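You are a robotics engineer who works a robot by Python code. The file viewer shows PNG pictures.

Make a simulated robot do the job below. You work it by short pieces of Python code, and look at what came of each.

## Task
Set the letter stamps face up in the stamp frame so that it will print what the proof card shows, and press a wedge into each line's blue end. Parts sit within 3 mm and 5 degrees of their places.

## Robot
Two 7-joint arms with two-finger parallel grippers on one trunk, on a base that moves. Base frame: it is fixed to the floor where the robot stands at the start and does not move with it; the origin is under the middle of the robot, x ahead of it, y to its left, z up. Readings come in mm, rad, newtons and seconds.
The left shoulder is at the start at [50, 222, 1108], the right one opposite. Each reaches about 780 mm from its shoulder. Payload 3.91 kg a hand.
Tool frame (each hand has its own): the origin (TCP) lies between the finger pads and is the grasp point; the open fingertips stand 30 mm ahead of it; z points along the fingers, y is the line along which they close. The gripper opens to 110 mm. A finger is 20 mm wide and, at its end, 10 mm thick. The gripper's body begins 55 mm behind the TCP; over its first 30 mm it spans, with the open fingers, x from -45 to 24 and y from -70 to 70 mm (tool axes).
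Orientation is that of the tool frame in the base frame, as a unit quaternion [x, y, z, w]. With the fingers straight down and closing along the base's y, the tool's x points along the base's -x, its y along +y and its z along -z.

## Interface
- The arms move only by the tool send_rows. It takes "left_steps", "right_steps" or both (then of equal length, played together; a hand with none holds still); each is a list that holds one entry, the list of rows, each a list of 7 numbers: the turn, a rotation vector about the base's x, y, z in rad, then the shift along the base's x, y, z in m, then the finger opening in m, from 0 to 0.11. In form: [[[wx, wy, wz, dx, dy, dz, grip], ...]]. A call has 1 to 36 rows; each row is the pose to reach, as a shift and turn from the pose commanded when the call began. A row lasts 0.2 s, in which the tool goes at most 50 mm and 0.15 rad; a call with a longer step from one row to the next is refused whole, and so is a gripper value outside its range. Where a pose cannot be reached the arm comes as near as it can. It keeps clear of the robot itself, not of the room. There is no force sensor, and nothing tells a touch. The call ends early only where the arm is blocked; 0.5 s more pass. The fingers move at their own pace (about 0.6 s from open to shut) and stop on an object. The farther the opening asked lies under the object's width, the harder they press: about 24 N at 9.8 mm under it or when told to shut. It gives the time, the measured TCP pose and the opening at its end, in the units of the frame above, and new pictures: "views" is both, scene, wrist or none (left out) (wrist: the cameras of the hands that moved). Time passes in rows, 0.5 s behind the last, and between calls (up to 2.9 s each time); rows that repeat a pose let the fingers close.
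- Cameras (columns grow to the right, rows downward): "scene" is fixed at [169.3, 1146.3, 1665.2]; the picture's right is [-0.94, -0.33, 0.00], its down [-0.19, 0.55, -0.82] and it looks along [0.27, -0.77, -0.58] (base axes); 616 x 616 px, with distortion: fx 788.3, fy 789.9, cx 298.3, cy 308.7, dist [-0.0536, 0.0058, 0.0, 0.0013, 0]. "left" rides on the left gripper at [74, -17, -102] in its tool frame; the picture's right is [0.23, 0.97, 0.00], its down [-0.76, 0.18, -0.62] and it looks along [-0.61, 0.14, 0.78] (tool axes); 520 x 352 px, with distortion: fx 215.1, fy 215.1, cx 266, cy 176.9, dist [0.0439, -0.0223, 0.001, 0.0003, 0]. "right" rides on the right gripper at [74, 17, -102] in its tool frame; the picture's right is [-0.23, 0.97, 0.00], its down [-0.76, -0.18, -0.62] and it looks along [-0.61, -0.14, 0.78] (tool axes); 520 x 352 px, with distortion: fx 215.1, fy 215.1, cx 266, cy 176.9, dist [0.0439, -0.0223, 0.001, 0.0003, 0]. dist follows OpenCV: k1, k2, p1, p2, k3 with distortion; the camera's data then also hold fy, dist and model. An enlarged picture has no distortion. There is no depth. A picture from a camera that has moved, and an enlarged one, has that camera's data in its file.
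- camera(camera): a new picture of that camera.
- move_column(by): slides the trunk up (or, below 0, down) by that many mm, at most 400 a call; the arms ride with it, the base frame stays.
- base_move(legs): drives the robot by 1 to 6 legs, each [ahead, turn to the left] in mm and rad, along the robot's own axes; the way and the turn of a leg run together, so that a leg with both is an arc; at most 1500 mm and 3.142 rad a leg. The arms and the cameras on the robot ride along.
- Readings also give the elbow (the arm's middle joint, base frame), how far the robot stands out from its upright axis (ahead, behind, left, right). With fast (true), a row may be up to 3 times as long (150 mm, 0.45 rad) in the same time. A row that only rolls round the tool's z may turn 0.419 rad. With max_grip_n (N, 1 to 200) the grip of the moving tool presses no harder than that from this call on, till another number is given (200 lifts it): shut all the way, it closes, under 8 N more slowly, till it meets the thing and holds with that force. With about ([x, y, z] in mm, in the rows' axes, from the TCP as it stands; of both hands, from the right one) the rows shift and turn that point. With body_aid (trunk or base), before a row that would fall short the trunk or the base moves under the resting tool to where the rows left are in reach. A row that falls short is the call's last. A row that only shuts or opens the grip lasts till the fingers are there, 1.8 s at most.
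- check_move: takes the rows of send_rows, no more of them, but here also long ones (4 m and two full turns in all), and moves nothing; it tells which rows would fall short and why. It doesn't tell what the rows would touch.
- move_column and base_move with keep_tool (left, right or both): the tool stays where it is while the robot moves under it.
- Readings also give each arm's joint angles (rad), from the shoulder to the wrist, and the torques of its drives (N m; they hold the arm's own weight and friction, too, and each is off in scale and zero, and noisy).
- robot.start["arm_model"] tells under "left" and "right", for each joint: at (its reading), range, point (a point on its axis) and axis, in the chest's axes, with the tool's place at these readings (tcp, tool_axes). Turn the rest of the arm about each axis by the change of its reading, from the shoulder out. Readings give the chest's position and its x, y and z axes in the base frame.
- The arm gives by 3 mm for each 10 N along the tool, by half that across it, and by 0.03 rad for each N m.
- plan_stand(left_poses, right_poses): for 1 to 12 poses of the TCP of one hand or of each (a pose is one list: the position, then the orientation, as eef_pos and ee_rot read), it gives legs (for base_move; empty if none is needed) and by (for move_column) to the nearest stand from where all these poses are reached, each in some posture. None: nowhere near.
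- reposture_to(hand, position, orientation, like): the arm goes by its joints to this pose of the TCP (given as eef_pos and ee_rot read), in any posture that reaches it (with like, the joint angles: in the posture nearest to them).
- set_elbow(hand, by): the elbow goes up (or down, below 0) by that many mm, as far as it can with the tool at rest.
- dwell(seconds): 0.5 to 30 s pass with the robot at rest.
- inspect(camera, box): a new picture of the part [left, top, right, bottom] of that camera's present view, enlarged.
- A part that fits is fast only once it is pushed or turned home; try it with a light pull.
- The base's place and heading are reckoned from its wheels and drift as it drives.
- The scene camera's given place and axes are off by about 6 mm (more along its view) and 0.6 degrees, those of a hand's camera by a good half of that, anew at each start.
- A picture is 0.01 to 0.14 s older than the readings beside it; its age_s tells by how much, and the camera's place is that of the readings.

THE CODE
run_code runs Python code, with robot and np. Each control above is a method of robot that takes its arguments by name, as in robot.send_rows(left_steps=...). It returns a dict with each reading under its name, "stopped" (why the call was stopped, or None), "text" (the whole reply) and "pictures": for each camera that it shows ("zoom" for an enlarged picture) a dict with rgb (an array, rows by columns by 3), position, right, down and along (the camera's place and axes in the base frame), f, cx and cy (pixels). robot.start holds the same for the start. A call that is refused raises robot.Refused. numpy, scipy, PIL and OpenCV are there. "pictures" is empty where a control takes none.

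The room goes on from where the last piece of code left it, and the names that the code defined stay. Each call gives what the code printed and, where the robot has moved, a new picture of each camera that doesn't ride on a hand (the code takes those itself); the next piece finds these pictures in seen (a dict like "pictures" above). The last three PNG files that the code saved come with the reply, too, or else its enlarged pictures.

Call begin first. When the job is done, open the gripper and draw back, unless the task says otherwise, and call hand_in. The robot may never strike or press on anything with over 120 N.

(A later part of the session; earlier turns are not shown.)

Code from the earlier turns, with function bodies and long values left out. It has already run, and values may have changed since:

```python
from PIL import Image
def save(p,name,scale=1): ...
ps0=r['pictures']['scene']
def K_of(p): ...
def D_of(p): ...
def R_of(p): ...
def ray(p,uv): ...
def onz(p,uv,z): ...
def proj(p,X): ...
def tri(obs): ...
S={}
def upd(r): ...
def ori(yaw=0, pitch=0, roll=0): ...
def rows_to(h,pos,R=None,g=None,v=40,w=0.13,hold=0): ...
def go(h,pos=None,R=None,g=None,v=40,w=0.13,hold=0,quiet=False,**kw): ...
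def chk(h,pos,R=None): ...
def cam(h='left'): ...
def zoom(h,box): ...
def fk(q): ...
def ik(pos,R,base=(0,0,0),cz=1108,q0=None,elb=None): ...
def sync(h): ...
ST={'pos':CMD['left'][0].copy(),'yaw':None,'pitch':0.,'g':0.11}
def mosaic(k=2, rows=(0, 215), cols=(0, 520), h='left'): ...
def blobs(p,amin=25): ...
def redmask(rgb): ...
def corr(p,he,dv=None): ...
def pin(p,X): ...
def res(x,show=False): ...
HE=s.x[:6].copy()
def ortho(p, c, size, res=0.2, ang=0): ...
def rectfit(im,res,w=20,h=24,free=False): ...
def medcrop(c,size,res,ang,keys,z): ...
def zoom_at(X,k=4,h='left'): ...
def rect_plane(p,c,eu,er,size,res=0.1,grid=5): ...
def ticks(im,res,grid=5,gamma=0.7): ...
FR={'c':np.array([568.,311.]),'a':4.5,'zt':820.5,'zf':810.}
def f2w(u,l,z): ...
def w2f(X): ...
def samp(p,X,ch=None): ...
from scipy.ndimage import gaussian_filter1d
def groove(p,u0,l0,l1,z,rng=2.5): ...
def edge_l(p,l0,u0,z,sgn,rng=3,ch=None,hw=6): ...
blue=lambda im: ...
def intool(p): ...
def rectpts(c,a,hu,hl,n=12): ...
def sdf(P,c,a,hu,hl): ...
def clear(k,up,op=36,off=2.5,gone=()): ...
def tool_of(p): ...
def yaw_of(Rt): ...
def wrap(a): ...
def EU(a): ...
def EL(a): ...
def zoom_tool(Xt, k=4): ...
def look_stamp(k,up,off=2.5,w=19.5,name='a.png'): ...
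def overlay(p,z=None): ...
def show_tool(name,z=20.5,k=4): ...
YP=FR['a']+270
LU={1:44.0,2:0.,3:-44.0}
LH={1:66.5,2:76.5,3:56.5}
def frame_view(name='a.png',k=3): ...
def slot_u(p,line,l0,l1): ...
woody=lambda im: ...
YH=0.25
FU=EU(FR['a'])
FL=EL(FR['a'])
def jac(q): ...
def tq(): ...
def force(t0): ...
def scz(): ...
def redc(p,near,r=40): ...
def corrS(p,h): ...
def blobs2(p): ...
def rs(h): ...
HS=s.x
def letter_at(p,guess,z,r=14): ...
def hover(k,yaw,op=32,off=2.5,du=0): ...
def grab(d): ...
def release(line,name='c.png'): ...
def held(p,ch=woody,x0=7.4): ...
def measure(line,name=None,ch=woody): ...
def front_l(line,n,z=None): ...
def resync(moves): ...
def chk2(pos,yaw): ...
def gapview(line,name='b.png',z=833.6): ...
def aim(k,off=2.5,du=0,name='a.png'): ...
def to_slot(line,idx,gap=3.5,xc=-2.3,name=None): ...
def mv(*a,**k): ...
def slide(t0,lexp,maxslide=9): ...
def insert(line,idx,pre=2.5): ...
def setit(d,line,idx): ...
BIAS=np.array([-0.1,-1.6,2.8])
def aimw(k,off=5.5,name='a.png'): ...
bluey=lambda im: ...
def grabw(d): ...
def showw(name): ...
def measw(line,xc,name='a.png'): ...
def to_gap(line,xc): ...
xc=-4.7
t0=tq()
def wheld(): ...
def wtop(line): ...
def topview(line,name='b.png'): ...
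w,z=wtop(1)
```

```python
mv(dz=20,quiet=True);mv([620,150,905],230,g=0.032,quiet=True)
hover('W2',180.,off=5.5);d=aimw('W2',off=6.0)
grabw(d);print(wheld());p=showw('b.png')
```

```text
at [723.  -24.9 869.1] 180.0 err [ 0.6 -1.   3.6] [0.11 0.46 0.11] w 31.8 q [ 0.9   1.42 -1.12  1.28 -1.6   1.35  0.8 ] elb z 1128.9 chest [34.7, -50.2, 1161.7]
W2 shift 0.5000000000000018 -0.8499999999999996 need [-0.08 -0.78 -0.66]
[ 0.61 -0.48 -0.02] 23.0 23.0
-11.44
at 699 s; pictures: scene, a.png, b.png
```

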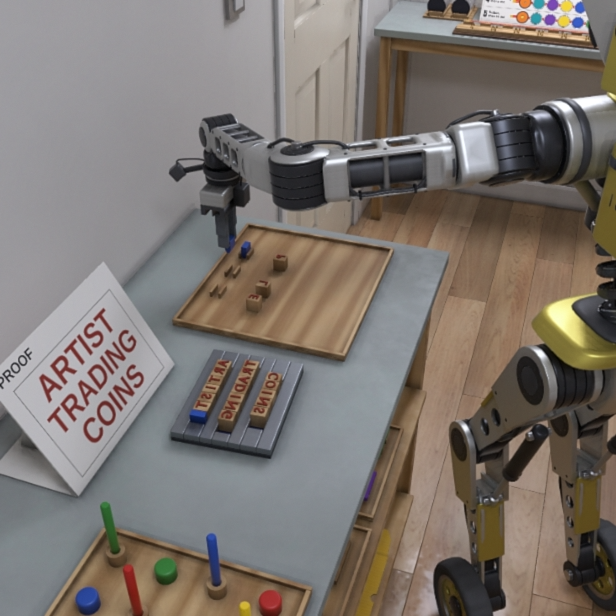

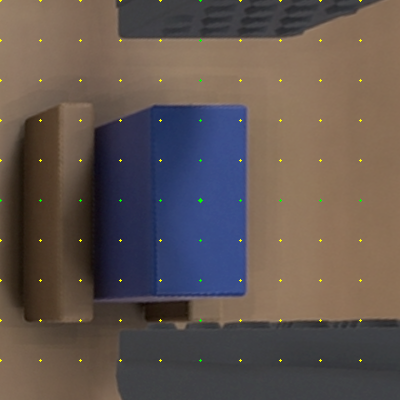

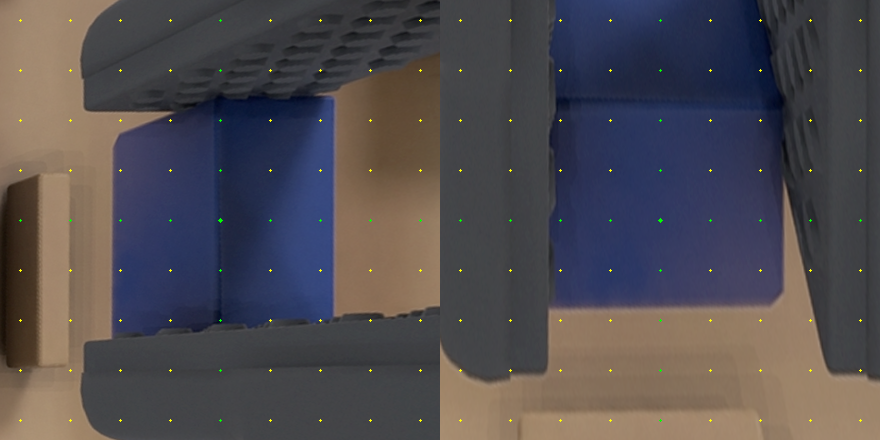

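```python
def wtop(line):
    uv=proj(corrS(ps0,HS),f2w(LU[line],LH[line]-6,825));z=zoom('scene',[uv[0]-51,uv[1]-51,uv[0]+52,uv[1]+52]);q=corrS(z,HS)
    Z=np.arange(828,850,.02);pr=samp(q,f2w(LU[line]+np.linspace(0,7,20)[None],LH[line]-12.3,Z[:,None]),bluey).mean(1)
    return round(Z[gaussian_filter1d(pr,15,order=1).argmin()],2),z
def approach(line,xc):
    to_gap(line,xc);du,dl=measw(line,xc,None)
    mv(d=du*FU+0.8*(dl-0.3)*FL+[0,0,-4],quiet=True);du,dl=measw(line,xc,None)
    t0=tq()
    for i in range(3):
        mv(d=0.6*du*FU+0.5*(dl-0.9)*FL+[0,0,-4.5],v=3,quiet=True);F=force(t0);print(ST['pos'][2]+BIAS[2],F);du,dl=measw(line,xc);assert F[2]<7
    return t0,du,dl
xc=-5.5;t0,du,dl=approach(2,xc);save(wtop(2)[1],'b.png')
```

```text
at [560.74 389.16 883.2 ] 274.4 err [ 1.76 -1.06  3.1 ] [0.08 0.08 0.01] w 23.0 q [ 1.09  2.31 -1.99  1.37 -1.    0.93  1.39] elb z 1240.8 chest [36.1, -50.1, 1159.7]
grooves 12.70 -12.20 end 1.55 z 886.9 yaw -0.10 need du -1.23 dl 1.29
grooves 13.90 nan end 1.00 z 883.8 yaw -0.00 need du nan dl 0.07
Traceback (most recent call last):
  File "code82", line 12, in <module>
    xc=-5.5;t0,du,dl=approach(2,xc);save(wtop(2)[1],'b.png')
                     ~~~~~~~~^^^^^^
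  File "code82", line 10, in approach
    mv(d=0.6*du*FU+0.5*(dl-0.9)*FL+[0,0,-4.5],v=3,quiet=True);F=force(t0);print(ST['pos'][2]+BIAS[2],F);du,dl=measw(line,xc);assert F[2]<7
    ~~^^^^^^^^^^^^^^^^^^^^^^^^^^^^^^^^^^^^^^^^^^^^^^^^^^^^^^^
  File "code64", line 2, in mv
    tol=k.pop('tol',7);r=_mv(*a,**k);e=np.array(r['left_eef_pos'])-ST['pos']-BIAS
                         ~~~^^^^^^^^
  File "code12", line 21, in mv
    r=upd(robot.send_rows(left_steps=[rows],**kw))
          ~~~~~~~~~~~~~~~^^^^^^^^^^^^^^^^^^^^^^^^
Refused: NaN is not a number from -1.5 to 1.5
at 704 s; pictures: scene, 1325_zoom.png, 1327_zoom.png
```

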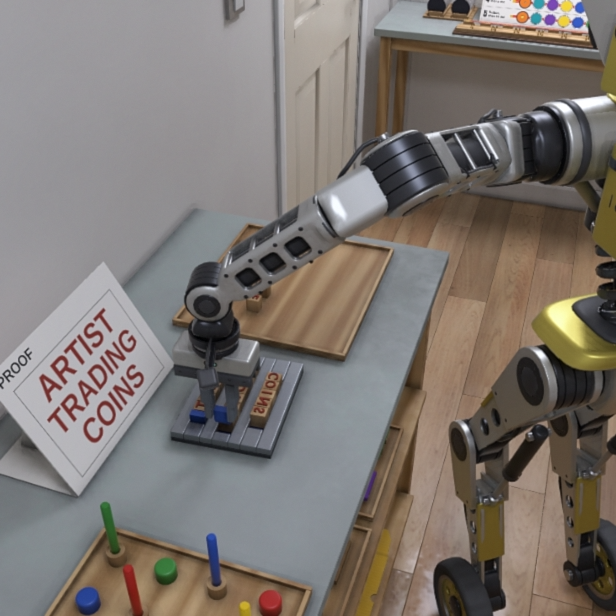

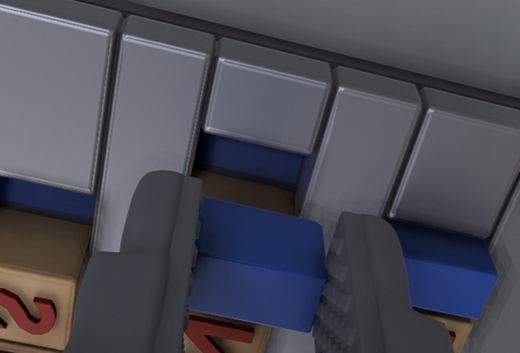

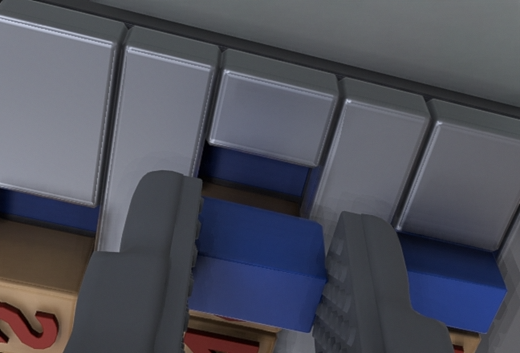

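```python
print(ST['pos'])
def measw(line,xc,name='a.png'):
    p=zoom_tool([4,0,48],4);t,Rt=tool_of(p);u,l=w2f(t)
    g=[groove(p,LU[line]+s*12.5+0.4,LH[line]+4,LH[line]+13,FR['zt']-.8,3.6) for s in(1,-1)]
    le=edge_l(p,LH[line]+0.7,LU[line],FR['zt']-.8,1,3)
    b=t+Rt@np.array([xc,YH,42]);ub,lb=w2f(b)
    du=np.mean(g)-ub;dl=le-6.4-lb
    print(f'grooves {g[0]-LU[line]:.2f} {g[1]-LU[line]:.2f} end {le-LH[line]:.2f} z {t[2]:.1f} yaw {wrap(yaw_of(Rt)-YP):.2f} need du {du:.2f} dl {dl:.2f}')
    if name: Image.fromarray(ticks(ortho(p,f2w(LU[line],LH[line],FR['zt']),(44,64),0.1,FR['a']),0.1,5,0.7)).save(name)
    assert np.isfinite(du+dl) and abs(g[0]-g[1]-25)<0.8
    return du,dl
du,dl=measw(2,xc);t0=tq()
for i in range(3):
    mv(d=0.6*du*FU+0.5*(dl-0.9)*FL+[0,0,-4.5],v=3,quiet=True);F=force(t0);print(ST['pos'][2]+BIAS[2],F);du,dl=measw(2,xc);assert F[2]<7
save(wtop(2)[1],'b.png')
```

```text
[559.45 389.85 879.2 ]
grooves 13.85 -11.20 end 1.00 z 883.8 yaw -0.00 need du 0.13 dl 0.07
877.5 [ 1.4   0.13 -0.84]
grooves 12.50 -12.55 end 0.45 z 878.6 yaw -0.05 need du 0.90 dl -0.05
873.0 [ 2.29  0.79 -1.54]
grooves 12.50 -12.60 end 0.15 z 874.7 yaw 0.00 need du 0.00 dl 0.62
868.5 [ 1.44  0.46 -0.61]
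grooves 12.40 -12.70 end -0.45 z 869.4 yaw 0.01 need du -0.75 dl 0.58
at 706 s; pictures: scene, a.png, b.png
```

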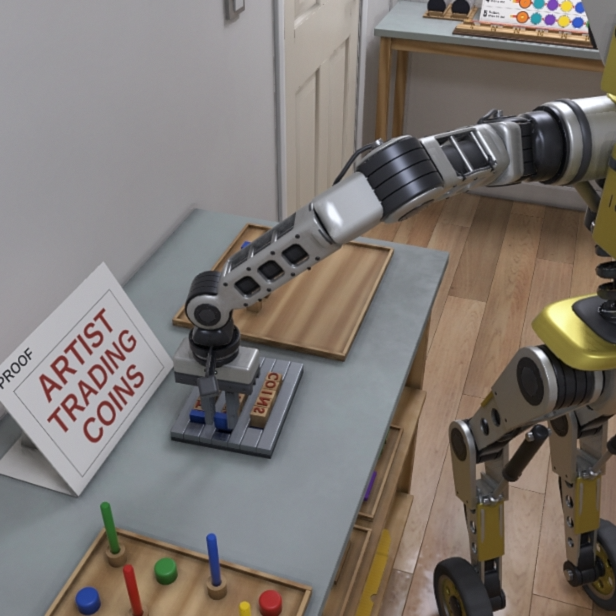

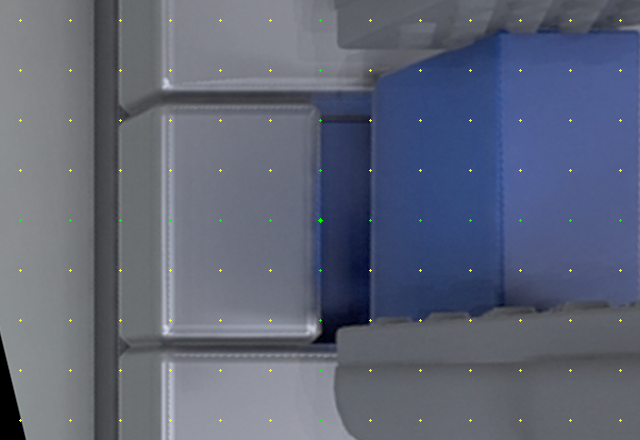

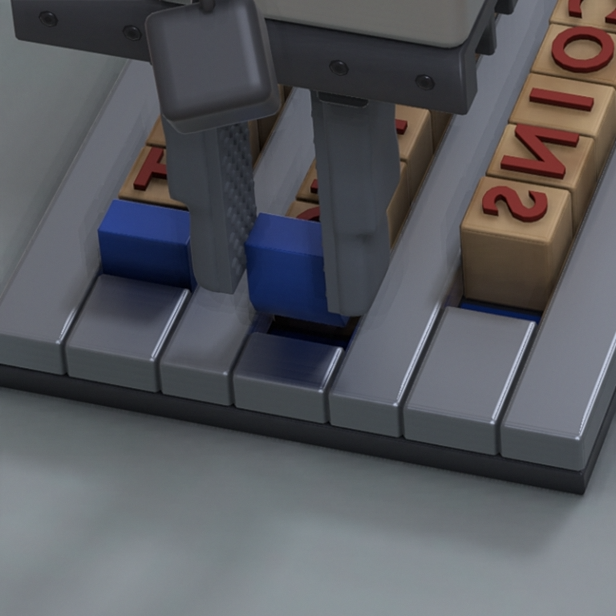

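```python
mv(d=0.5*du*FU+[0,0,-1],quiet=True);du,dl=measw(2,xc,None)
mv(d=0.5*du*FU,quiet=True)
def press(line,t0,zs=(865.5,863,860.5,858.5,857,856,855,854,853,852,850.5,849,847.5,846),fmax=24):
    for zz in zs:
        mv(np.r_[ST['pos'][:2],zz-BIAS[2]],v=3,quiet=True,tol=20);F=force(t0);w,z=wtop(line);print(zz,F,S['left_eef_pos'][2],wheld(),w)
        if F[2]>fmax or (zz>858 and F[2]>10): break
    save(z,'b.png')
press(2,t0)
```

```text
grooves 12.25 -12.80 end 0.05 z 867.8 yaw -0.05 need du -0.34 dl 0.74
865.5 [-0.15 -0.12  3.67] 866.4 -11.44 846.66
863 [ 0.61 -0.1   2.7 ] 862.7 -11.44 843.9
860.5 [-0.52 -1.26  4.48] 859.8 -11.48 841.84
858.5 [ 0.55 -0.06  2.14] 858.9 -11.44 839.68
857 [0.75 0.34 2.3 ] 857.8 -11.44 838.48
856 [ 0.18 -0.35  3.79] 856.6 -11.44 837.32
855 [ 3.6   1.25 -1.53] 855.1 -11.44 837.24
854 [1.05 0.01 3.94] 854.6 -11.44 836.42
853 [2.49 2.12 2.9 ] 853.6 -11.44 835.08
852 [2.14 1.67 8.37] 853.6 -11.44 835.02
850.5 [ 1.56  1.03 11.9 ] 853.6 -11.44 835.02
849 [ 0.37  0.83 12.77] 853.6 -11.44 834.98
847.5 [ 1.69  0.11 18.04] 853.6 -11.44 834.98
846 [-0.41 -0.8  23.01] 853.6 -11.44 834.96
at 714 s; pictures: scene, b.png
```

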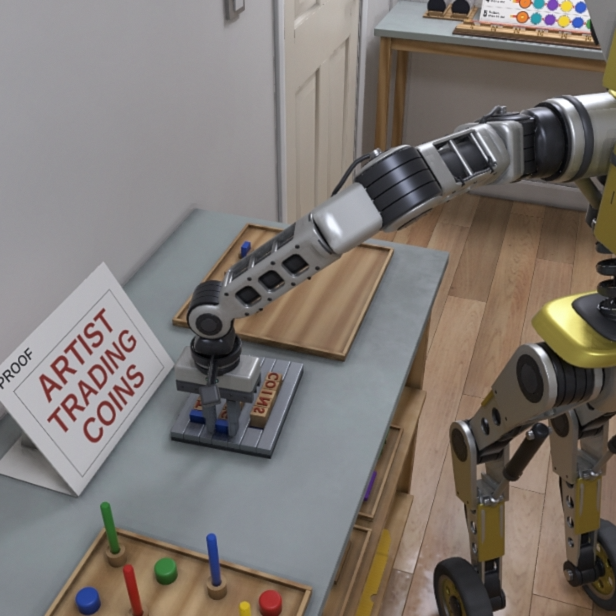

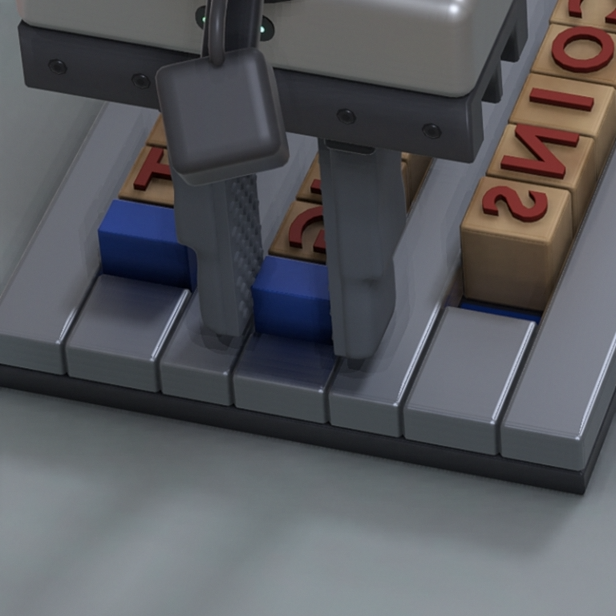

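```python
def letgo(line,zz):
    mv(np.r_[ST['pos'][:2],zz-BIAS[2]],v=2,quiet=True,tol=20);print(force(t0),wtop(line)[0])
    mv(g=0.032,hold=2,quiet=True,tol=20);print('open',wtop(line)[0]);mv(dz=20,v=6,quiet=True);mv(dz=33,v=30,quiet=True);print('up',wtop(line)[0])
letgo(2,852)
p=topview(2,'c.png')
mv(dz=20,quiet=True);mv([620,150,905],230,g=0.032,quiet=True)
hover('W1',180.,off=5.5);d=aimw('W1',off=6.0)
grabw(d);print(wheld());p=showw('b.png')
```

```text
[1.28 1.38 4.  ] 834.96
open 834.96
up 834.96
cam [-0.74 82.02] 989.6139023746063
at [722.8 -95.  869.1] 180.0 err [-0.   0.5  4.4] [-0.11  0.    0.11] w 32.1 q [ 1.02  1.24 -1.13  1.21 -1.7   1.43  0.89] elb z 1106.5 chest [37.4, -50.6, 1157.6]
W1 shift 0.3000000000000007 -0.75 need [ 1.21 -0.35 -1.16]
[-0.25 -0.27  0.31] 23.1 23.1
-13.04
at 729 s; pictures: scene, c.png, a.png, b.png
```

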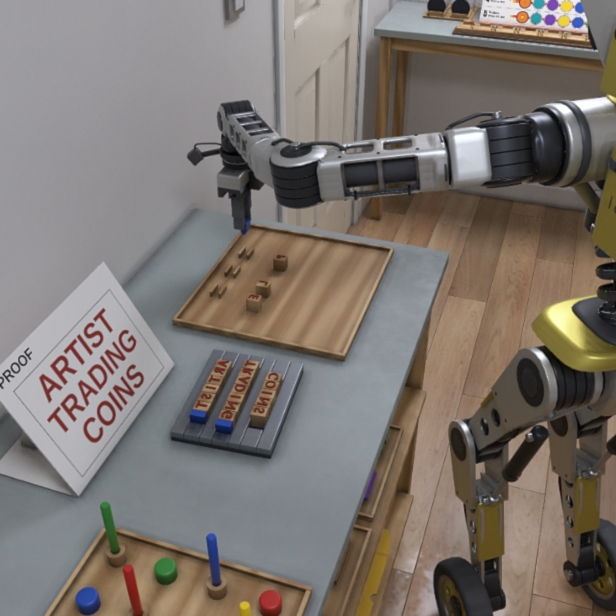

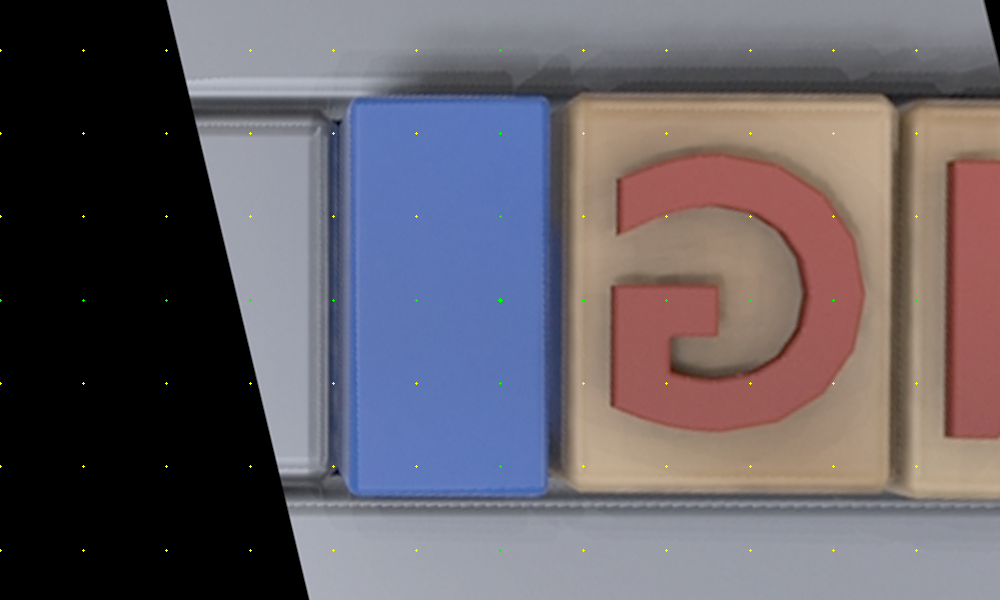

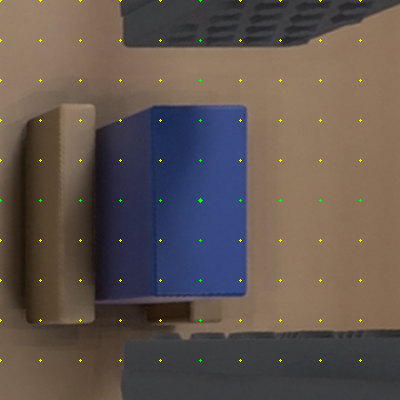

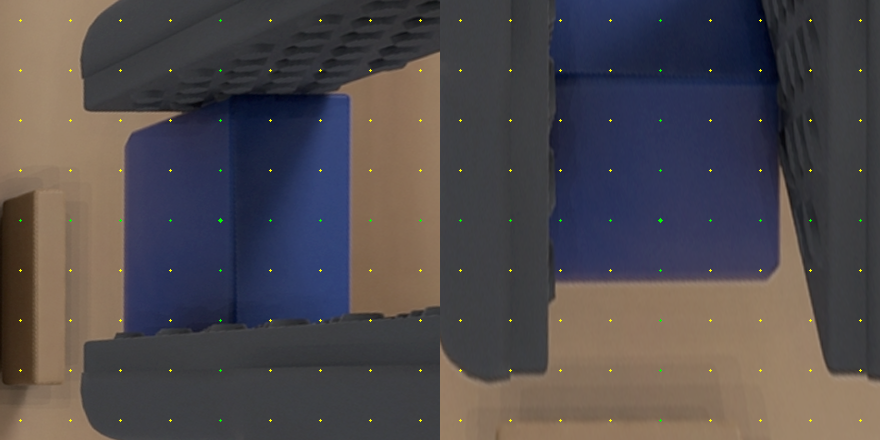

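```python
print(chk2(f2w(-44,57,905),YP))
xc=-6.3;t0,du,dl=approach(3,xc);save(wtop(3)[1],'b.png')
```

```text
every row is in reach
at [518.36 366.6  883.2 ] 274.4 err [0.34 0.3  3.6 ] [0.08 0.08 0.01] w 23.1 q [ 1.03  2.43 -2.01  1.6  -1.05  0.82  1.47] elb z 1265.8 chest [36.3, -50.6, 1162.0]
grooves 13.25 -11.65 end 0.15 z 886.4 yaw -0.01 need du -0.66 dl -0.21
grooves 12.25 -12.80 end 1.15 z 882.5 yaw 0.02 need du 0.29 dl 0.65
877.5 [-1.66  0.17  2.41]
grooves 12.60 -12.40 end 1.05 z 878.5 yaw 0.05 need du 0.72 dl 1.58
873.0 [-0.32  0.73  0.67]
grooves 13.45 -11.75 end 0.50 z 874.6 yaw 0.05 need du -0.26 dl 0.12
868.5 [-1.47  0.11  3.06]
grooves 11.15 -13.75 end 1.00 z 868.1 yaw -0.05 need du -0.50 dl 0.88
at 736 s; pictures: scene, a.png, b.png
```

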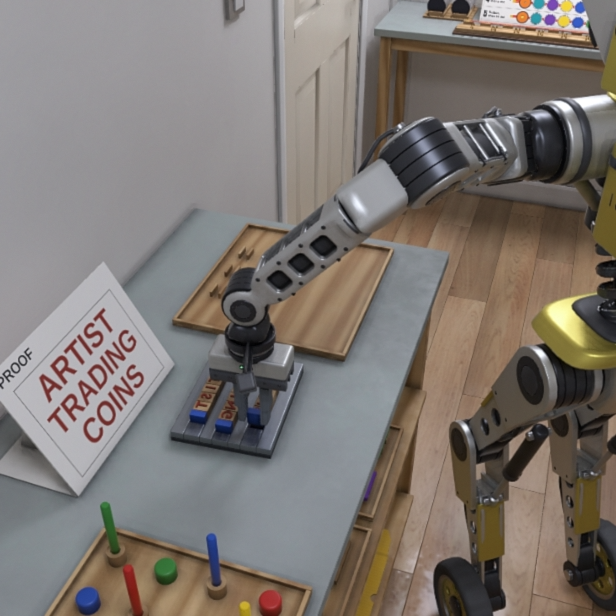

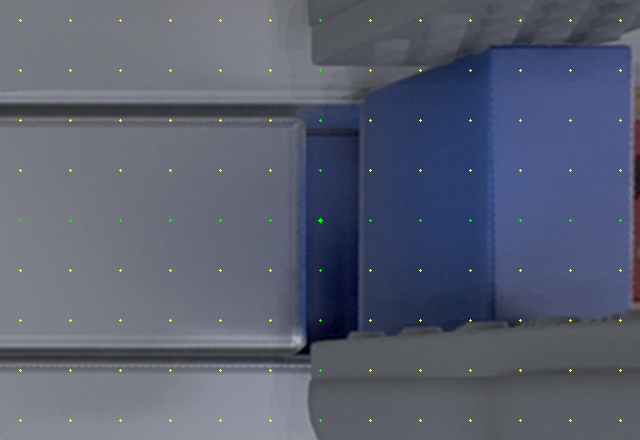

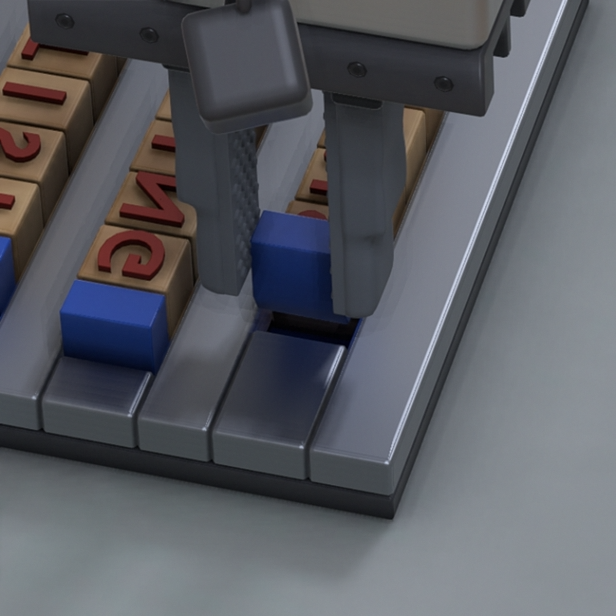

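```python
mv(d=0.5*du*FU+[0,0,-1],quiet=True);du,dl=measw(3,xc,None)
mv(d=0.5*du*FU,quiet=True)
press(3,t0,zs=(865.5,863,860.5,858.5,856,854.5,853.5,852.5,851.5,850.5,849,847.5,846,844.5))
```

```text
grooves 11.75 -13.30 end 1.70 z 868.0 yaw 0.00 need du -0.38 dl 0.44
865.5 [-1.7  -0.18  3.5 ] 865.8 -13.04 848.02
863 [-2.32 -0.38  6.73] 864.3 -13.04 846.72
860.5 [-1.61  0.35  2.39] 860.2 -13.0 843.54
858.5 [-0.55  0.74  2.16] 858.5 -13.0 840.18
856 [-2.94  0.33  3.02] 856.7 -13.0 838.14
854.5 [-2.7   0.    4.61] 854.6 -13.0 837.4
853.5 [-2.49 -1.01  4.96] 853.9 -13.0 835.6
852.5 [-0.82  1.35  1.77] 853.9 -13.0 835.56
851.5 [-2.26 -0.09  7.38] 853.7 -13.0 835.24
850.5 [-0.85  0.72  9.99] 853.8 -13.0 834.9
849 [-2.65  0.52 17.35] 853.8 -13.0 834.9
847.5 [-2.76  0.66 20.41] 853.8 -13.0 834.92
846 [-2.56 -0.86 22.63] 853.7 -13.0 834.92
844.5 [-3.06 -1.81 26.39] 853.7 -13.0 834.9
at 743 s; pictures: scene, b.png
```

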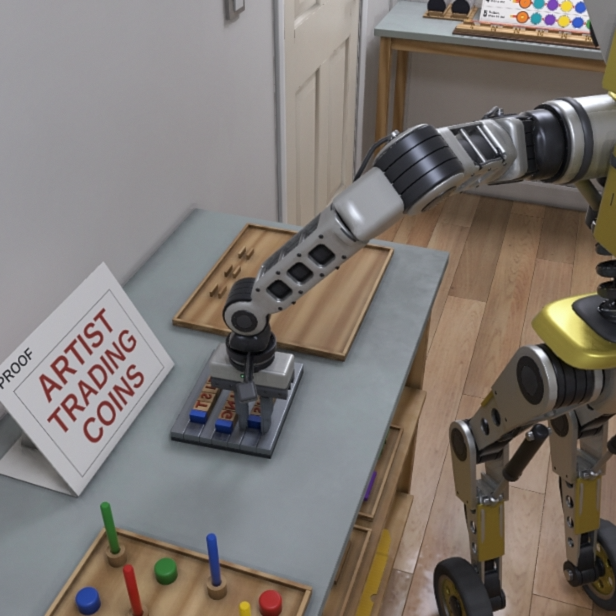

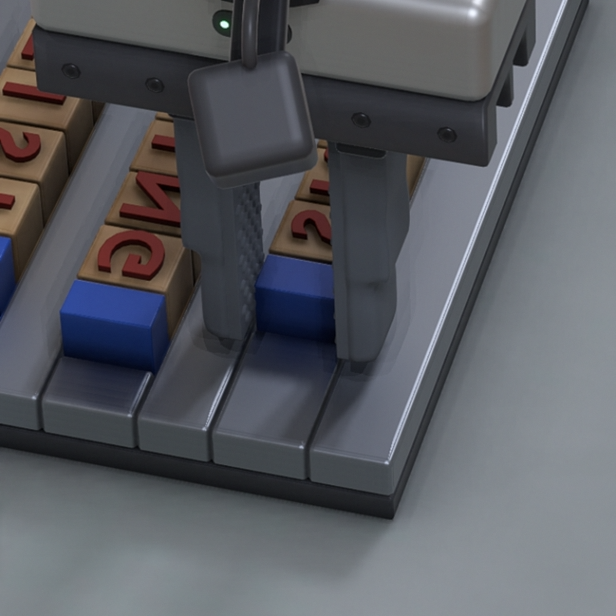

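```python
letgo(3,850.5)
p=topview(3,'c.png')
mv(f2w(44,66.5-6.4+6,905)-BIAS,YP,g=0.032,quiet=True);mv(f2w(44,66.5-6.4+6,874)-BIAS,v=15)
p=zoom_tool([-5,0,40],4);t,Rt=tool_of(p);print(w2f(t),t[2])
Image.fromarray(ticks(ortho(p,np.r_[t[:2],833.2],(64,64),0.1,FR['a']),0.1,5,0.8)).save('a.png')
```

```text
[-0.34  3.2   4.78] 834.92
open 834.88
up 834.9
cam [-44.32  60.72] 991.6276150577602
at [605.34 383.1  871.2 ] 274.4 err [ 3.06 -0.9   4.3 ] [-0.49 -0.02  0.01] w 32.2 q [ 1.12  2.15 -2.01  1.18 -0.93  0.97  1.36] elb z 1219.3 chest [36.4, -50.8, 1161.6]
[46.03 65.96] 876.8107968270475
at 749 s; pictures: scene, c.png, a.png
```

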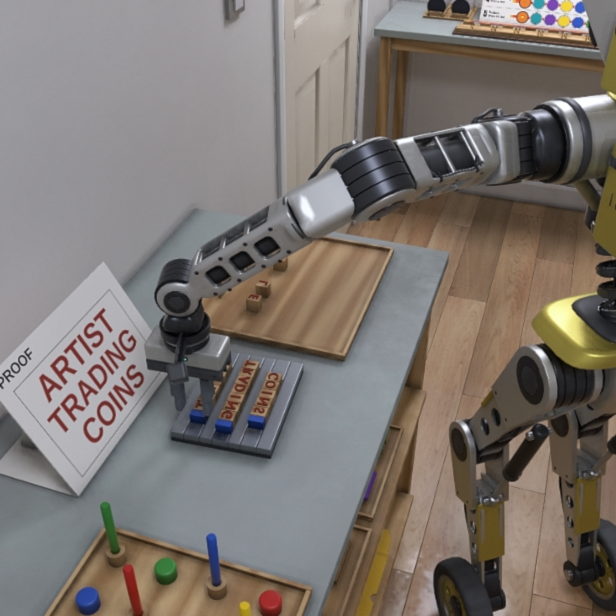

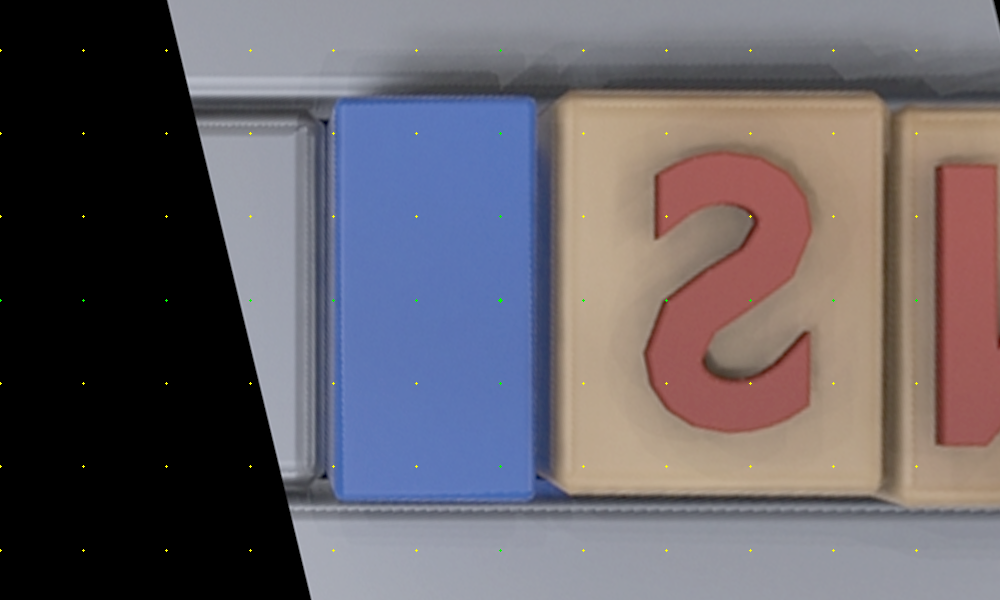

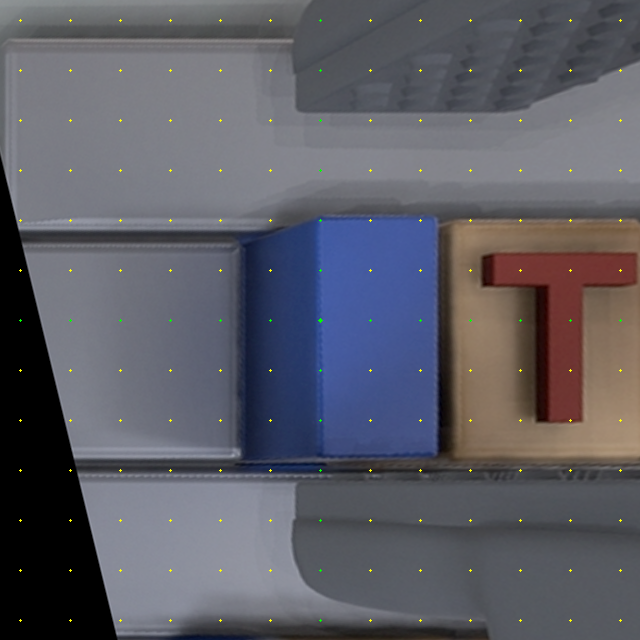

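```python
mv(d=-1.5*FU,quiet=True);mv(dz=-7,v=5,quiet=True);t0=tq();du,dl=measw(1,-5.9,None)
mv(d=0.6*du*FU+[0,0,-6],v=3,quiet=True);print(force(t0));mv(dz=-7,v=3,quiet=True);print(force(t0),S['left_eef_pos'],ST['pos'][2]+BIAS[2],wtop(1)[0])
mv(g=0.012,hold=2,quiet=True);print(force(t0),S['left_width'],wheld(),wtop(1)[0])
press(1,t0,zs=(853,852,850.5,849,847.5,846))
```

```text
grooves 13.05 -12.05 end 0.95 z 868.3 yaw 0.14 need du -0.09 dl 0.76
[-0.55 -0.14 -0.15]
[-1.03 -0.5   1.02] [604.9, 381.8, 854.4] 854.0 835.06
[ 0.26 -0.23 -1.02] 23.0 -12.4 835.34
853 [-0.58 -1.02  3.29] 854.2 -12.4 835.22
852 [-0.63 -1.02  8.67] 854.3 -12.44 835.18
850.5 [-0.91 -1.26  8.74] 854.3 -12.44 835.2
849 [-0.82 -1.67 15.6 ] 854.3 -12.44 835.18
847.5 [-1.12 -2.15 16.38] 854.3 -12.44 835.16
846 [ 0.6  -1.44 20.52] 854.3 -12.44 835.18
at 756 s; pictures: scene, b.png
```

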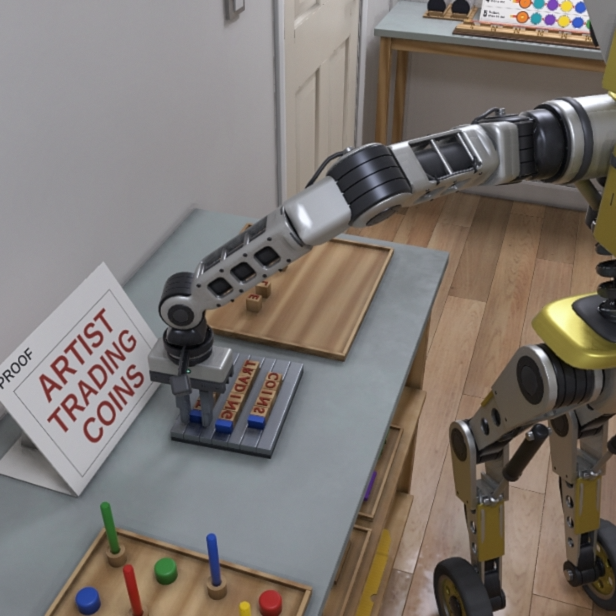

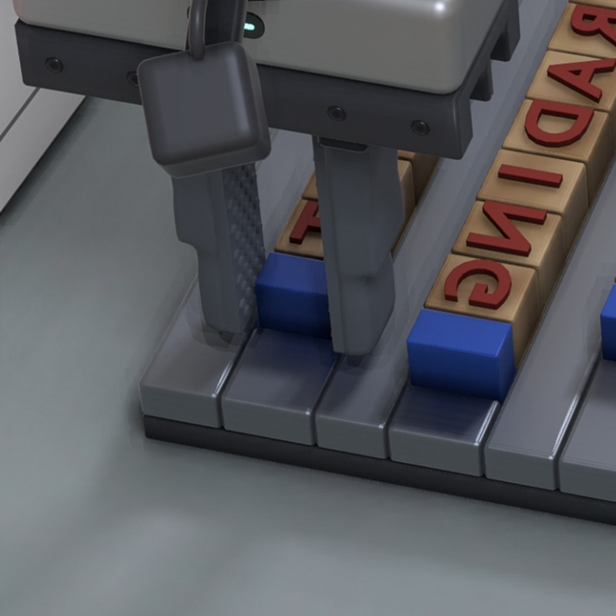

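```python
press(1,t0,zs=(844.5,843,841.5,840),fmax=34)
for zz in(846,850,852,853,853.7,854.4,855.1,855.8,856.5):
    mv(np.r_[ST['pos'][:2],zz-BIAS[2]],v=3,quiet=True,tol=20);F=force(t0);w,z=wtop(1);print(zz,F,S['left_eef_pos'][2],wheld(),w)
    if w>835.6 or F[2]<-8: break
```

```text
844.5 [ 0.53 -1.93 23.53] 854.3 -12.44 835.16
843 [-0.6  -2.83 29.41] 854.2 -12.48 835.14
841.5 [-0.59 -2.73 30.79] 854.2 -12.48 835.14
840 [-2.4  -3.25 32.57] 853.4 -12.76 835.12
846 [ 1.   -0.19 12.31] 853.4 -12.8 835.16
850 [ 1.36 -0.88  7.92] 853.4 -12.8 835.2
852 [ 3.55  0.95 -0.13] 853.5 -12.8 835.2
853 [ 3.29  1.79 -2.79] 853.5 -12.8 835.22
853.7 [ 4.25  1.51 -1.79] 853.5 -12.8 835.22
854.4 [ 4.62  2.5  -7.84] 853.5 -12.8 835.22
855.1 [ 2.9   1.25 -2.33] 853.5 -12.8 835.22
855.8 [ 3.64  2.73 -5.94] 853.5 -12.8 835.24
856.5 [  4.3    3.99 -11.55] 853.5 -12.8 835.26
at 761 s; pictures: scene, b.png
```

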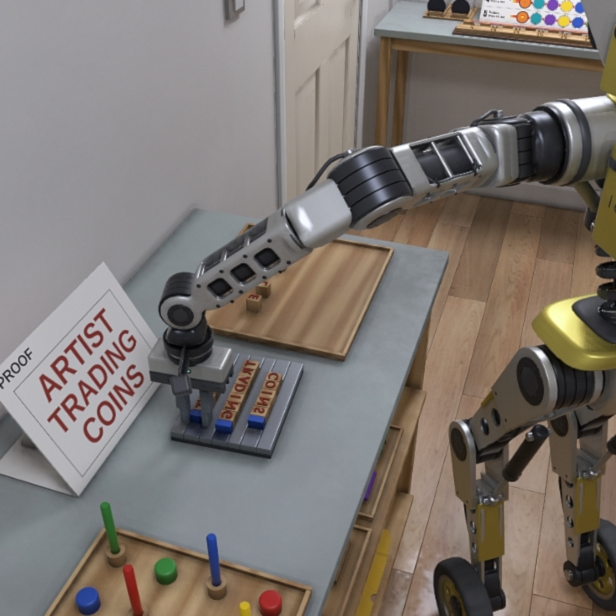

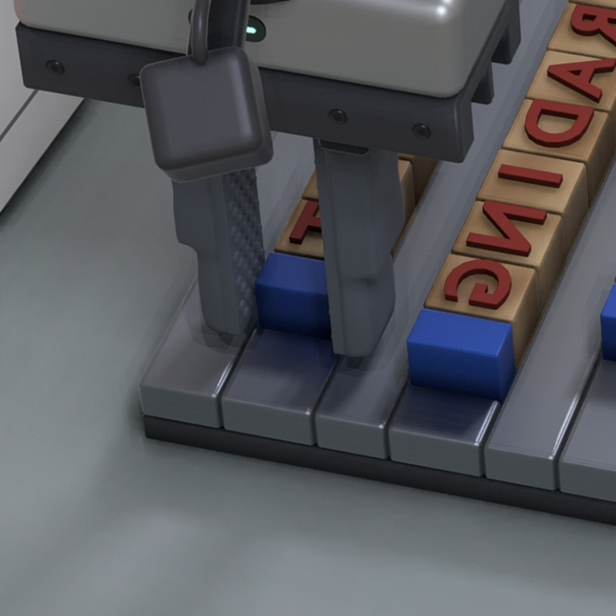

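```python
press(1,t0,zs=(852,848,844,841),fmax=34)
letgo(1,851)
def regrip(line):
    global t0
    mv(f2w(LU[line],LH[line]-6.4+6,905)-BIAS,YP,g=0.032,quiet=True);mv(f2w(LU[line],LH[line]-6.4+6,874)-BIAS,v=15,quiet=True)
    du,dl=measw(line,-5.9,None)
    mv(d=0.8*du*FU+0.6*(dl-0.7)*FL+[0,0,-6],v=4,quiet=True);t0=tq();du,dl=measw(line,-5.9,None)
    mv(d=0.6*du*FU+0.5*(dl-0.7)*FL+[0,0,-6],v=3,quiet=True);F=force(t0);print(F);assert F[2]<7
    mv(dz=-7,v=3,quiet=True);F=force(t0);print(F,S['left_eef_pos'],ST['pos'][2]+BIAS[2],wtop(line)[0]);assert F[2]<7
    mv(g=0.012,hold=2,quiet=True);print('gripped',force(t0),S['left_width'],wheld(),wtop(line)[0])
regrip(2)
press(2,t0,zs=(853,850,847,844.5,843,841.5,840.5),fmax=36)
```

```text
852 [2.49 0.96 3.9 ] 853.5 -12.84 835.24
848 [-0.29 -0.4  16.89] 853.1 -12.84 835.1
844 [-0.43 -0.82 23.52] 852.9 -12.84 834.94
841 [-0.83 -2.3  31.72] 852.6 -12.84 834.84
[1.97 0.18 4.69] 835.1
open 835.36
up 835.38
grooves 13.20 -12.05 end 1.00 z 875.8 yaw 0.19 need du -0.72 dl -0.57
grooves 12.50 -12.55 end 1.45 z 868.7 yaw 0.13 need du 0.01 dl 1.60
[-1.96 -1.17  2.86]
[-1.52 -0.91  3.72] [561.2, 388.7, 855.1] 855.0 834.96
gripped [-2.16 -0.98  2.83] 23.0 -11.48 834.96
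853 [-2.62 -1.01  8.83] 855.2 -11.48 834.94
850 [-3.99 -1.57 12.6 ] 855.2 -11.48 834.94
847 [-3.58 -2.8  22.71] 855.2 -11.48 834.92
844.5 [-5.24 -3.52 27.62] 855.2 -11.48 834.9
843 [-2.54 -2.49 28.1 ] 855.2 -11.48 834.92
841.5 [-4.92 -3.04 35.42] 855.1 -11.52 834.94
840.5 [-3.8  -4.36 35.68] 855.2 -11.76 834.9
at 776 s; pictures: scene, b.png
```

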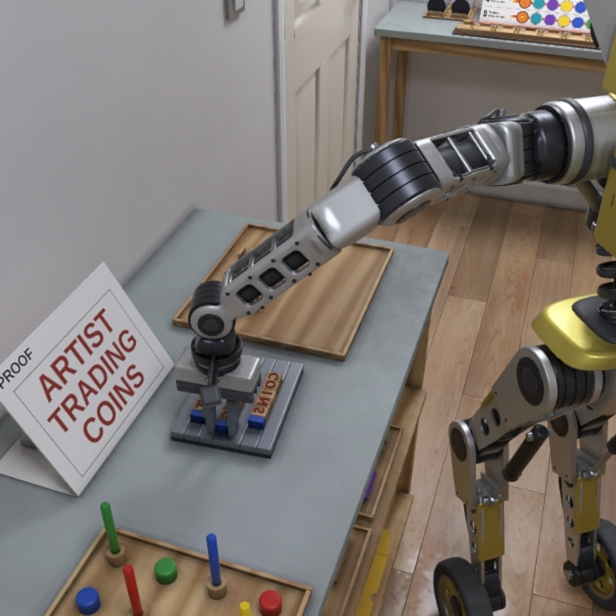

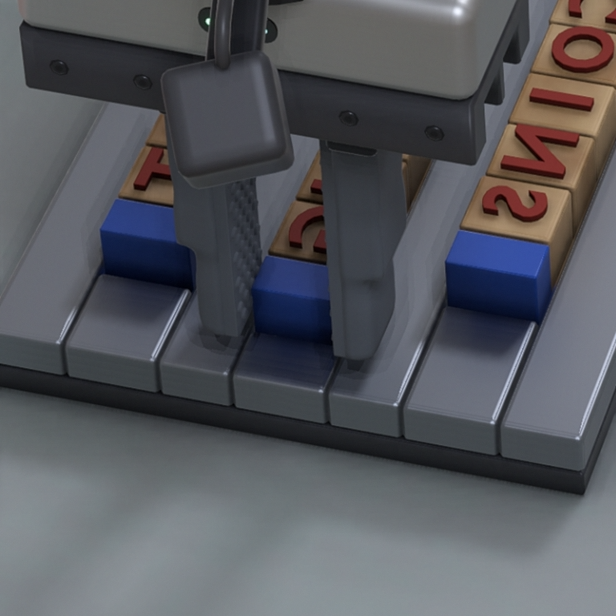

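```python
letgo(2,852)
regrip(1)
press(1,t0,zs=(853,851.5,850,848,846,844,842.5),fmax=33)
```

```text
[-2.58 -1.18  8.11] 834.98
open 834.96
up 834.96
grooves 11.20 -13.65 end 0.80 z 873.2 yaw -0.15 need du -0.99 dl 0.70
grooves 12.10 -13.05 end 0.75 z 869.1 yaw -0.26 need du 0.58 dl 0.27
[-0.85 -0.75  1.84]
[ 0.09 -0.14  0.67] [604.6, 383.0, 855.7] 855.0 835.36
gripped [ 0.57 -0.24  1.25] 22.9 -11.48 835.38
853 [3.31 0.96 4.1 ] 855.6 -11.48 835.26
851.5 [ 1.99 -0.11  7.91] 855.7 -11.48 835.2
850 [-0.91 -2.1  14.84] 855.7 -11.48 835.16
848 [-0.45 -1.91 17.25] 855.7 -11.48 835.16
846 [-1.29 -1.55 23.7 ] 855.7 -11.48 835.16
844 [-0.9  -1.49 27.48] 855.6 -11.52 835.14
842.5 [-1.47 -3.33 28.22] 855.6 -11.52 835.14
at 788 s; pictures: scene, b.png
```

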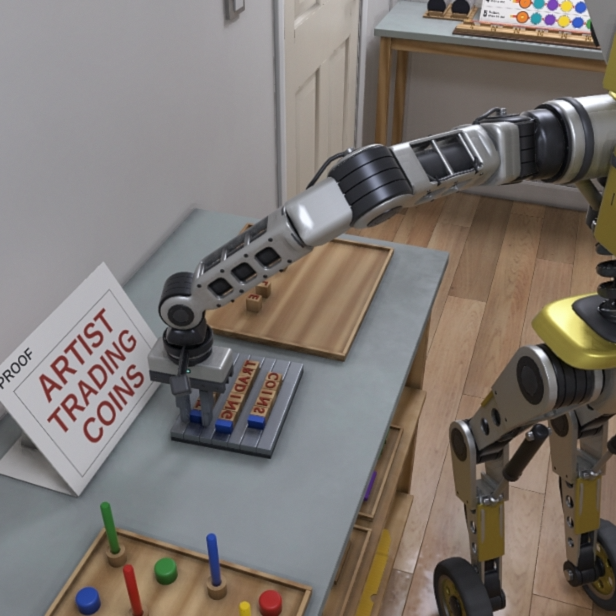

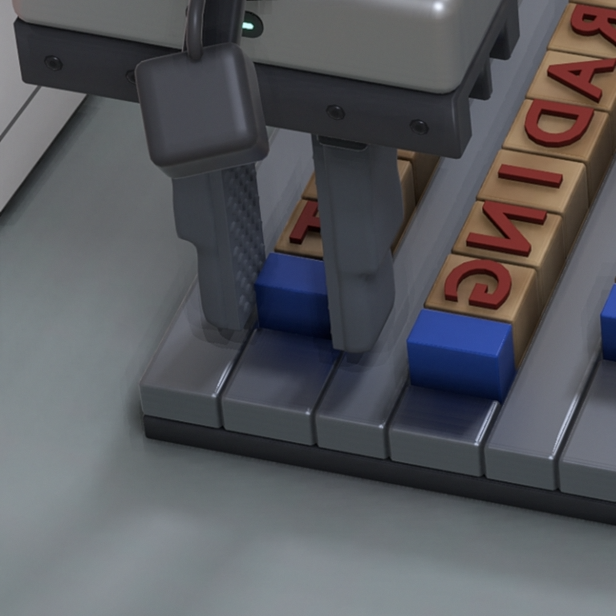

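```python
letgo(1,852)
mv(f2w(17,20,960)-BIAS,YP,g=0.11,quiet=True)
pf=corr(mosaic(3,cols=(130,440)),HE)
im=ortho(pf,f2w(0,0,833.6),(160,200),0.2,FR['a']);Image.fromarray(im).save('a.png')
Image.fromarray(im[:,::-1]).resize((600,480)).save('b.png')
print([wtop(i)[0] for i in(1,2,3)])
for line,n_ in((1,6),(2,7),(3,5)):
    o=[]
    for i in range(n_):
        c=f2w(LU[line],-LH[line]+10+20*i,833.6);x,sc=rectfit(ortho(pf,c,(36,36),0.15,FR['a']),0.15,19.6,23.6);o.append(np.round(x,1).tolist())
    print(line,o)
save(zoom('scene',[160,335,315,470]),'c.png')
```

```text
[0.71 1.55 2.7 ] 835.2
open 835.2
up 835.2
[np.float64(835.2), np.float64(834.96), np.float64(834.88)]
1 [[-1.0, 2.0, 0.5], [-1.0, -0.1, -0.0], [-1.1, -0.1, 0.0], [-1.1, 0.1, -0.0], [-1.2, 0.2, 0.3], [-1.3, 0.5, 0.0]]
2 [[-1.0, 1.8, -0.5], [-0.9, -0.1, -0.0], [-1.2, -0.1, -0.0], [-1.4, -0.1, -0.0], [-1.1, 0.1, -0.1], [-1.3, 0.2, -0.2], [-0.9, 0.6, -0.0]]
3 [[-1.2, -0.2, -0.1], [-1.7, 0.1, 0.4], [-1.6, 0.1, -0.0], [-1.6, 0.2, 0.0], [-0.8, 0.5, -0.0]]
at 794 s; pictures: scene, a.png, b.png, c.png
```

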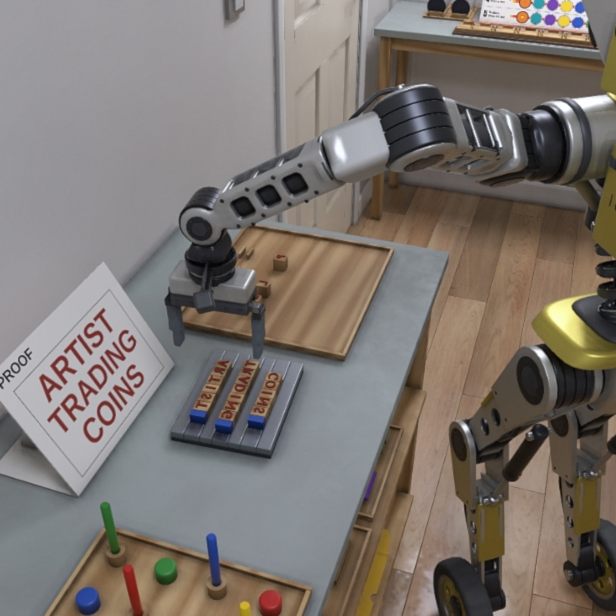

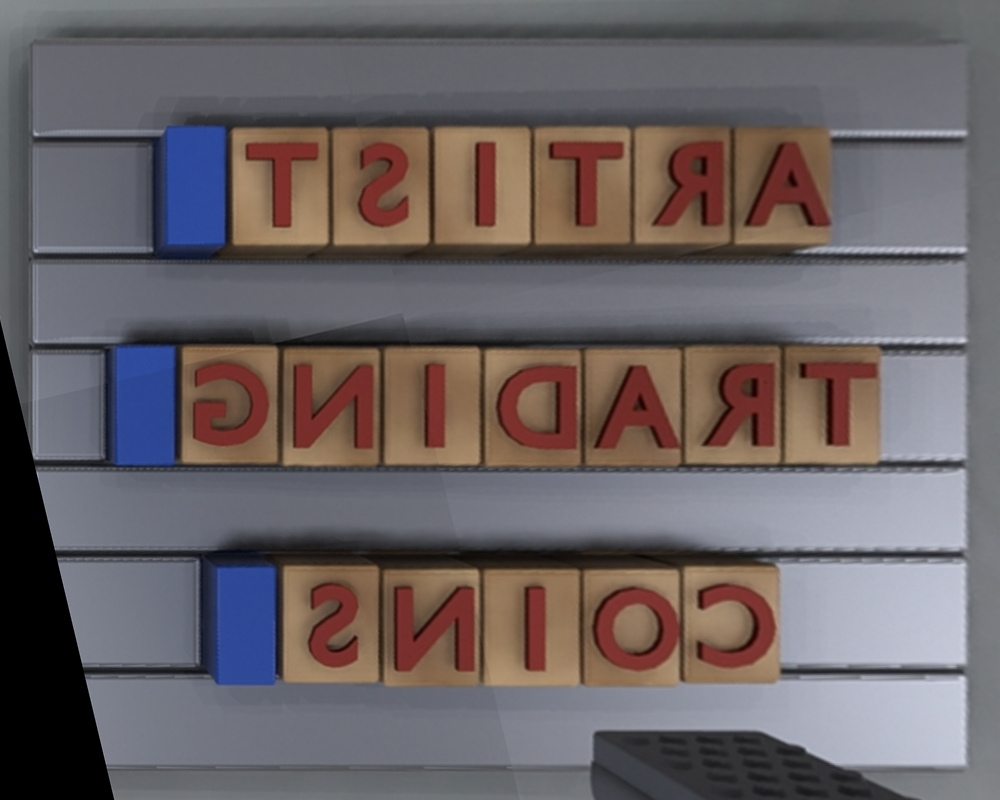

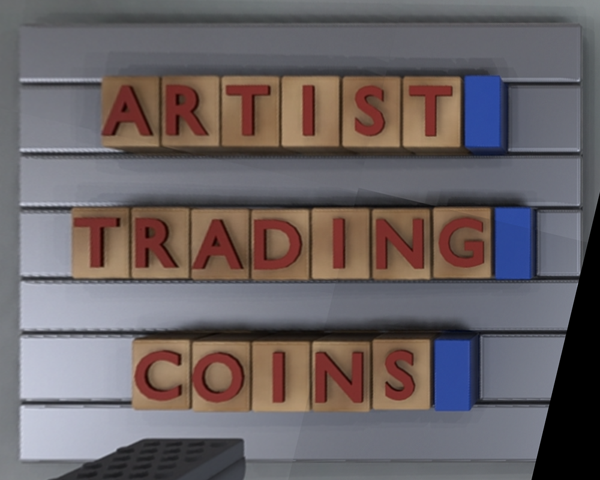

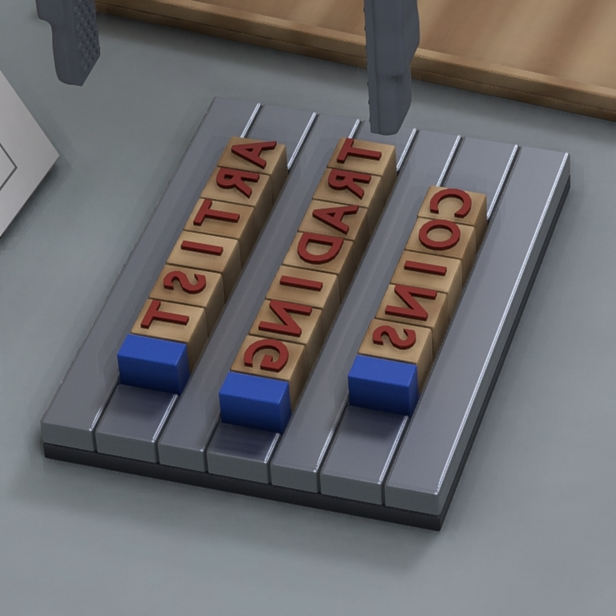

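```python
mv([600,100,1000],250,quiet=True)
Image.fromarray(overlay(corr(mosaic(2),HE))).save('a.png')
mv([520,-200,1090],130,quiet=True)
robot.dwell(seconds=2)
print([wtop(i)[0] for i in(1,2,3)],S['left_width'],S['left_eef_pos'])
save(zoom('scene',[150,210,410,470]),'b.png')
```

```text
[np.float64(835.18), np.float64(834.94), np.float64(834.88)] 109.9 [520.3, -201.0, 1093.9]
at 801 s; pictures: scene, a.png, b.png
```

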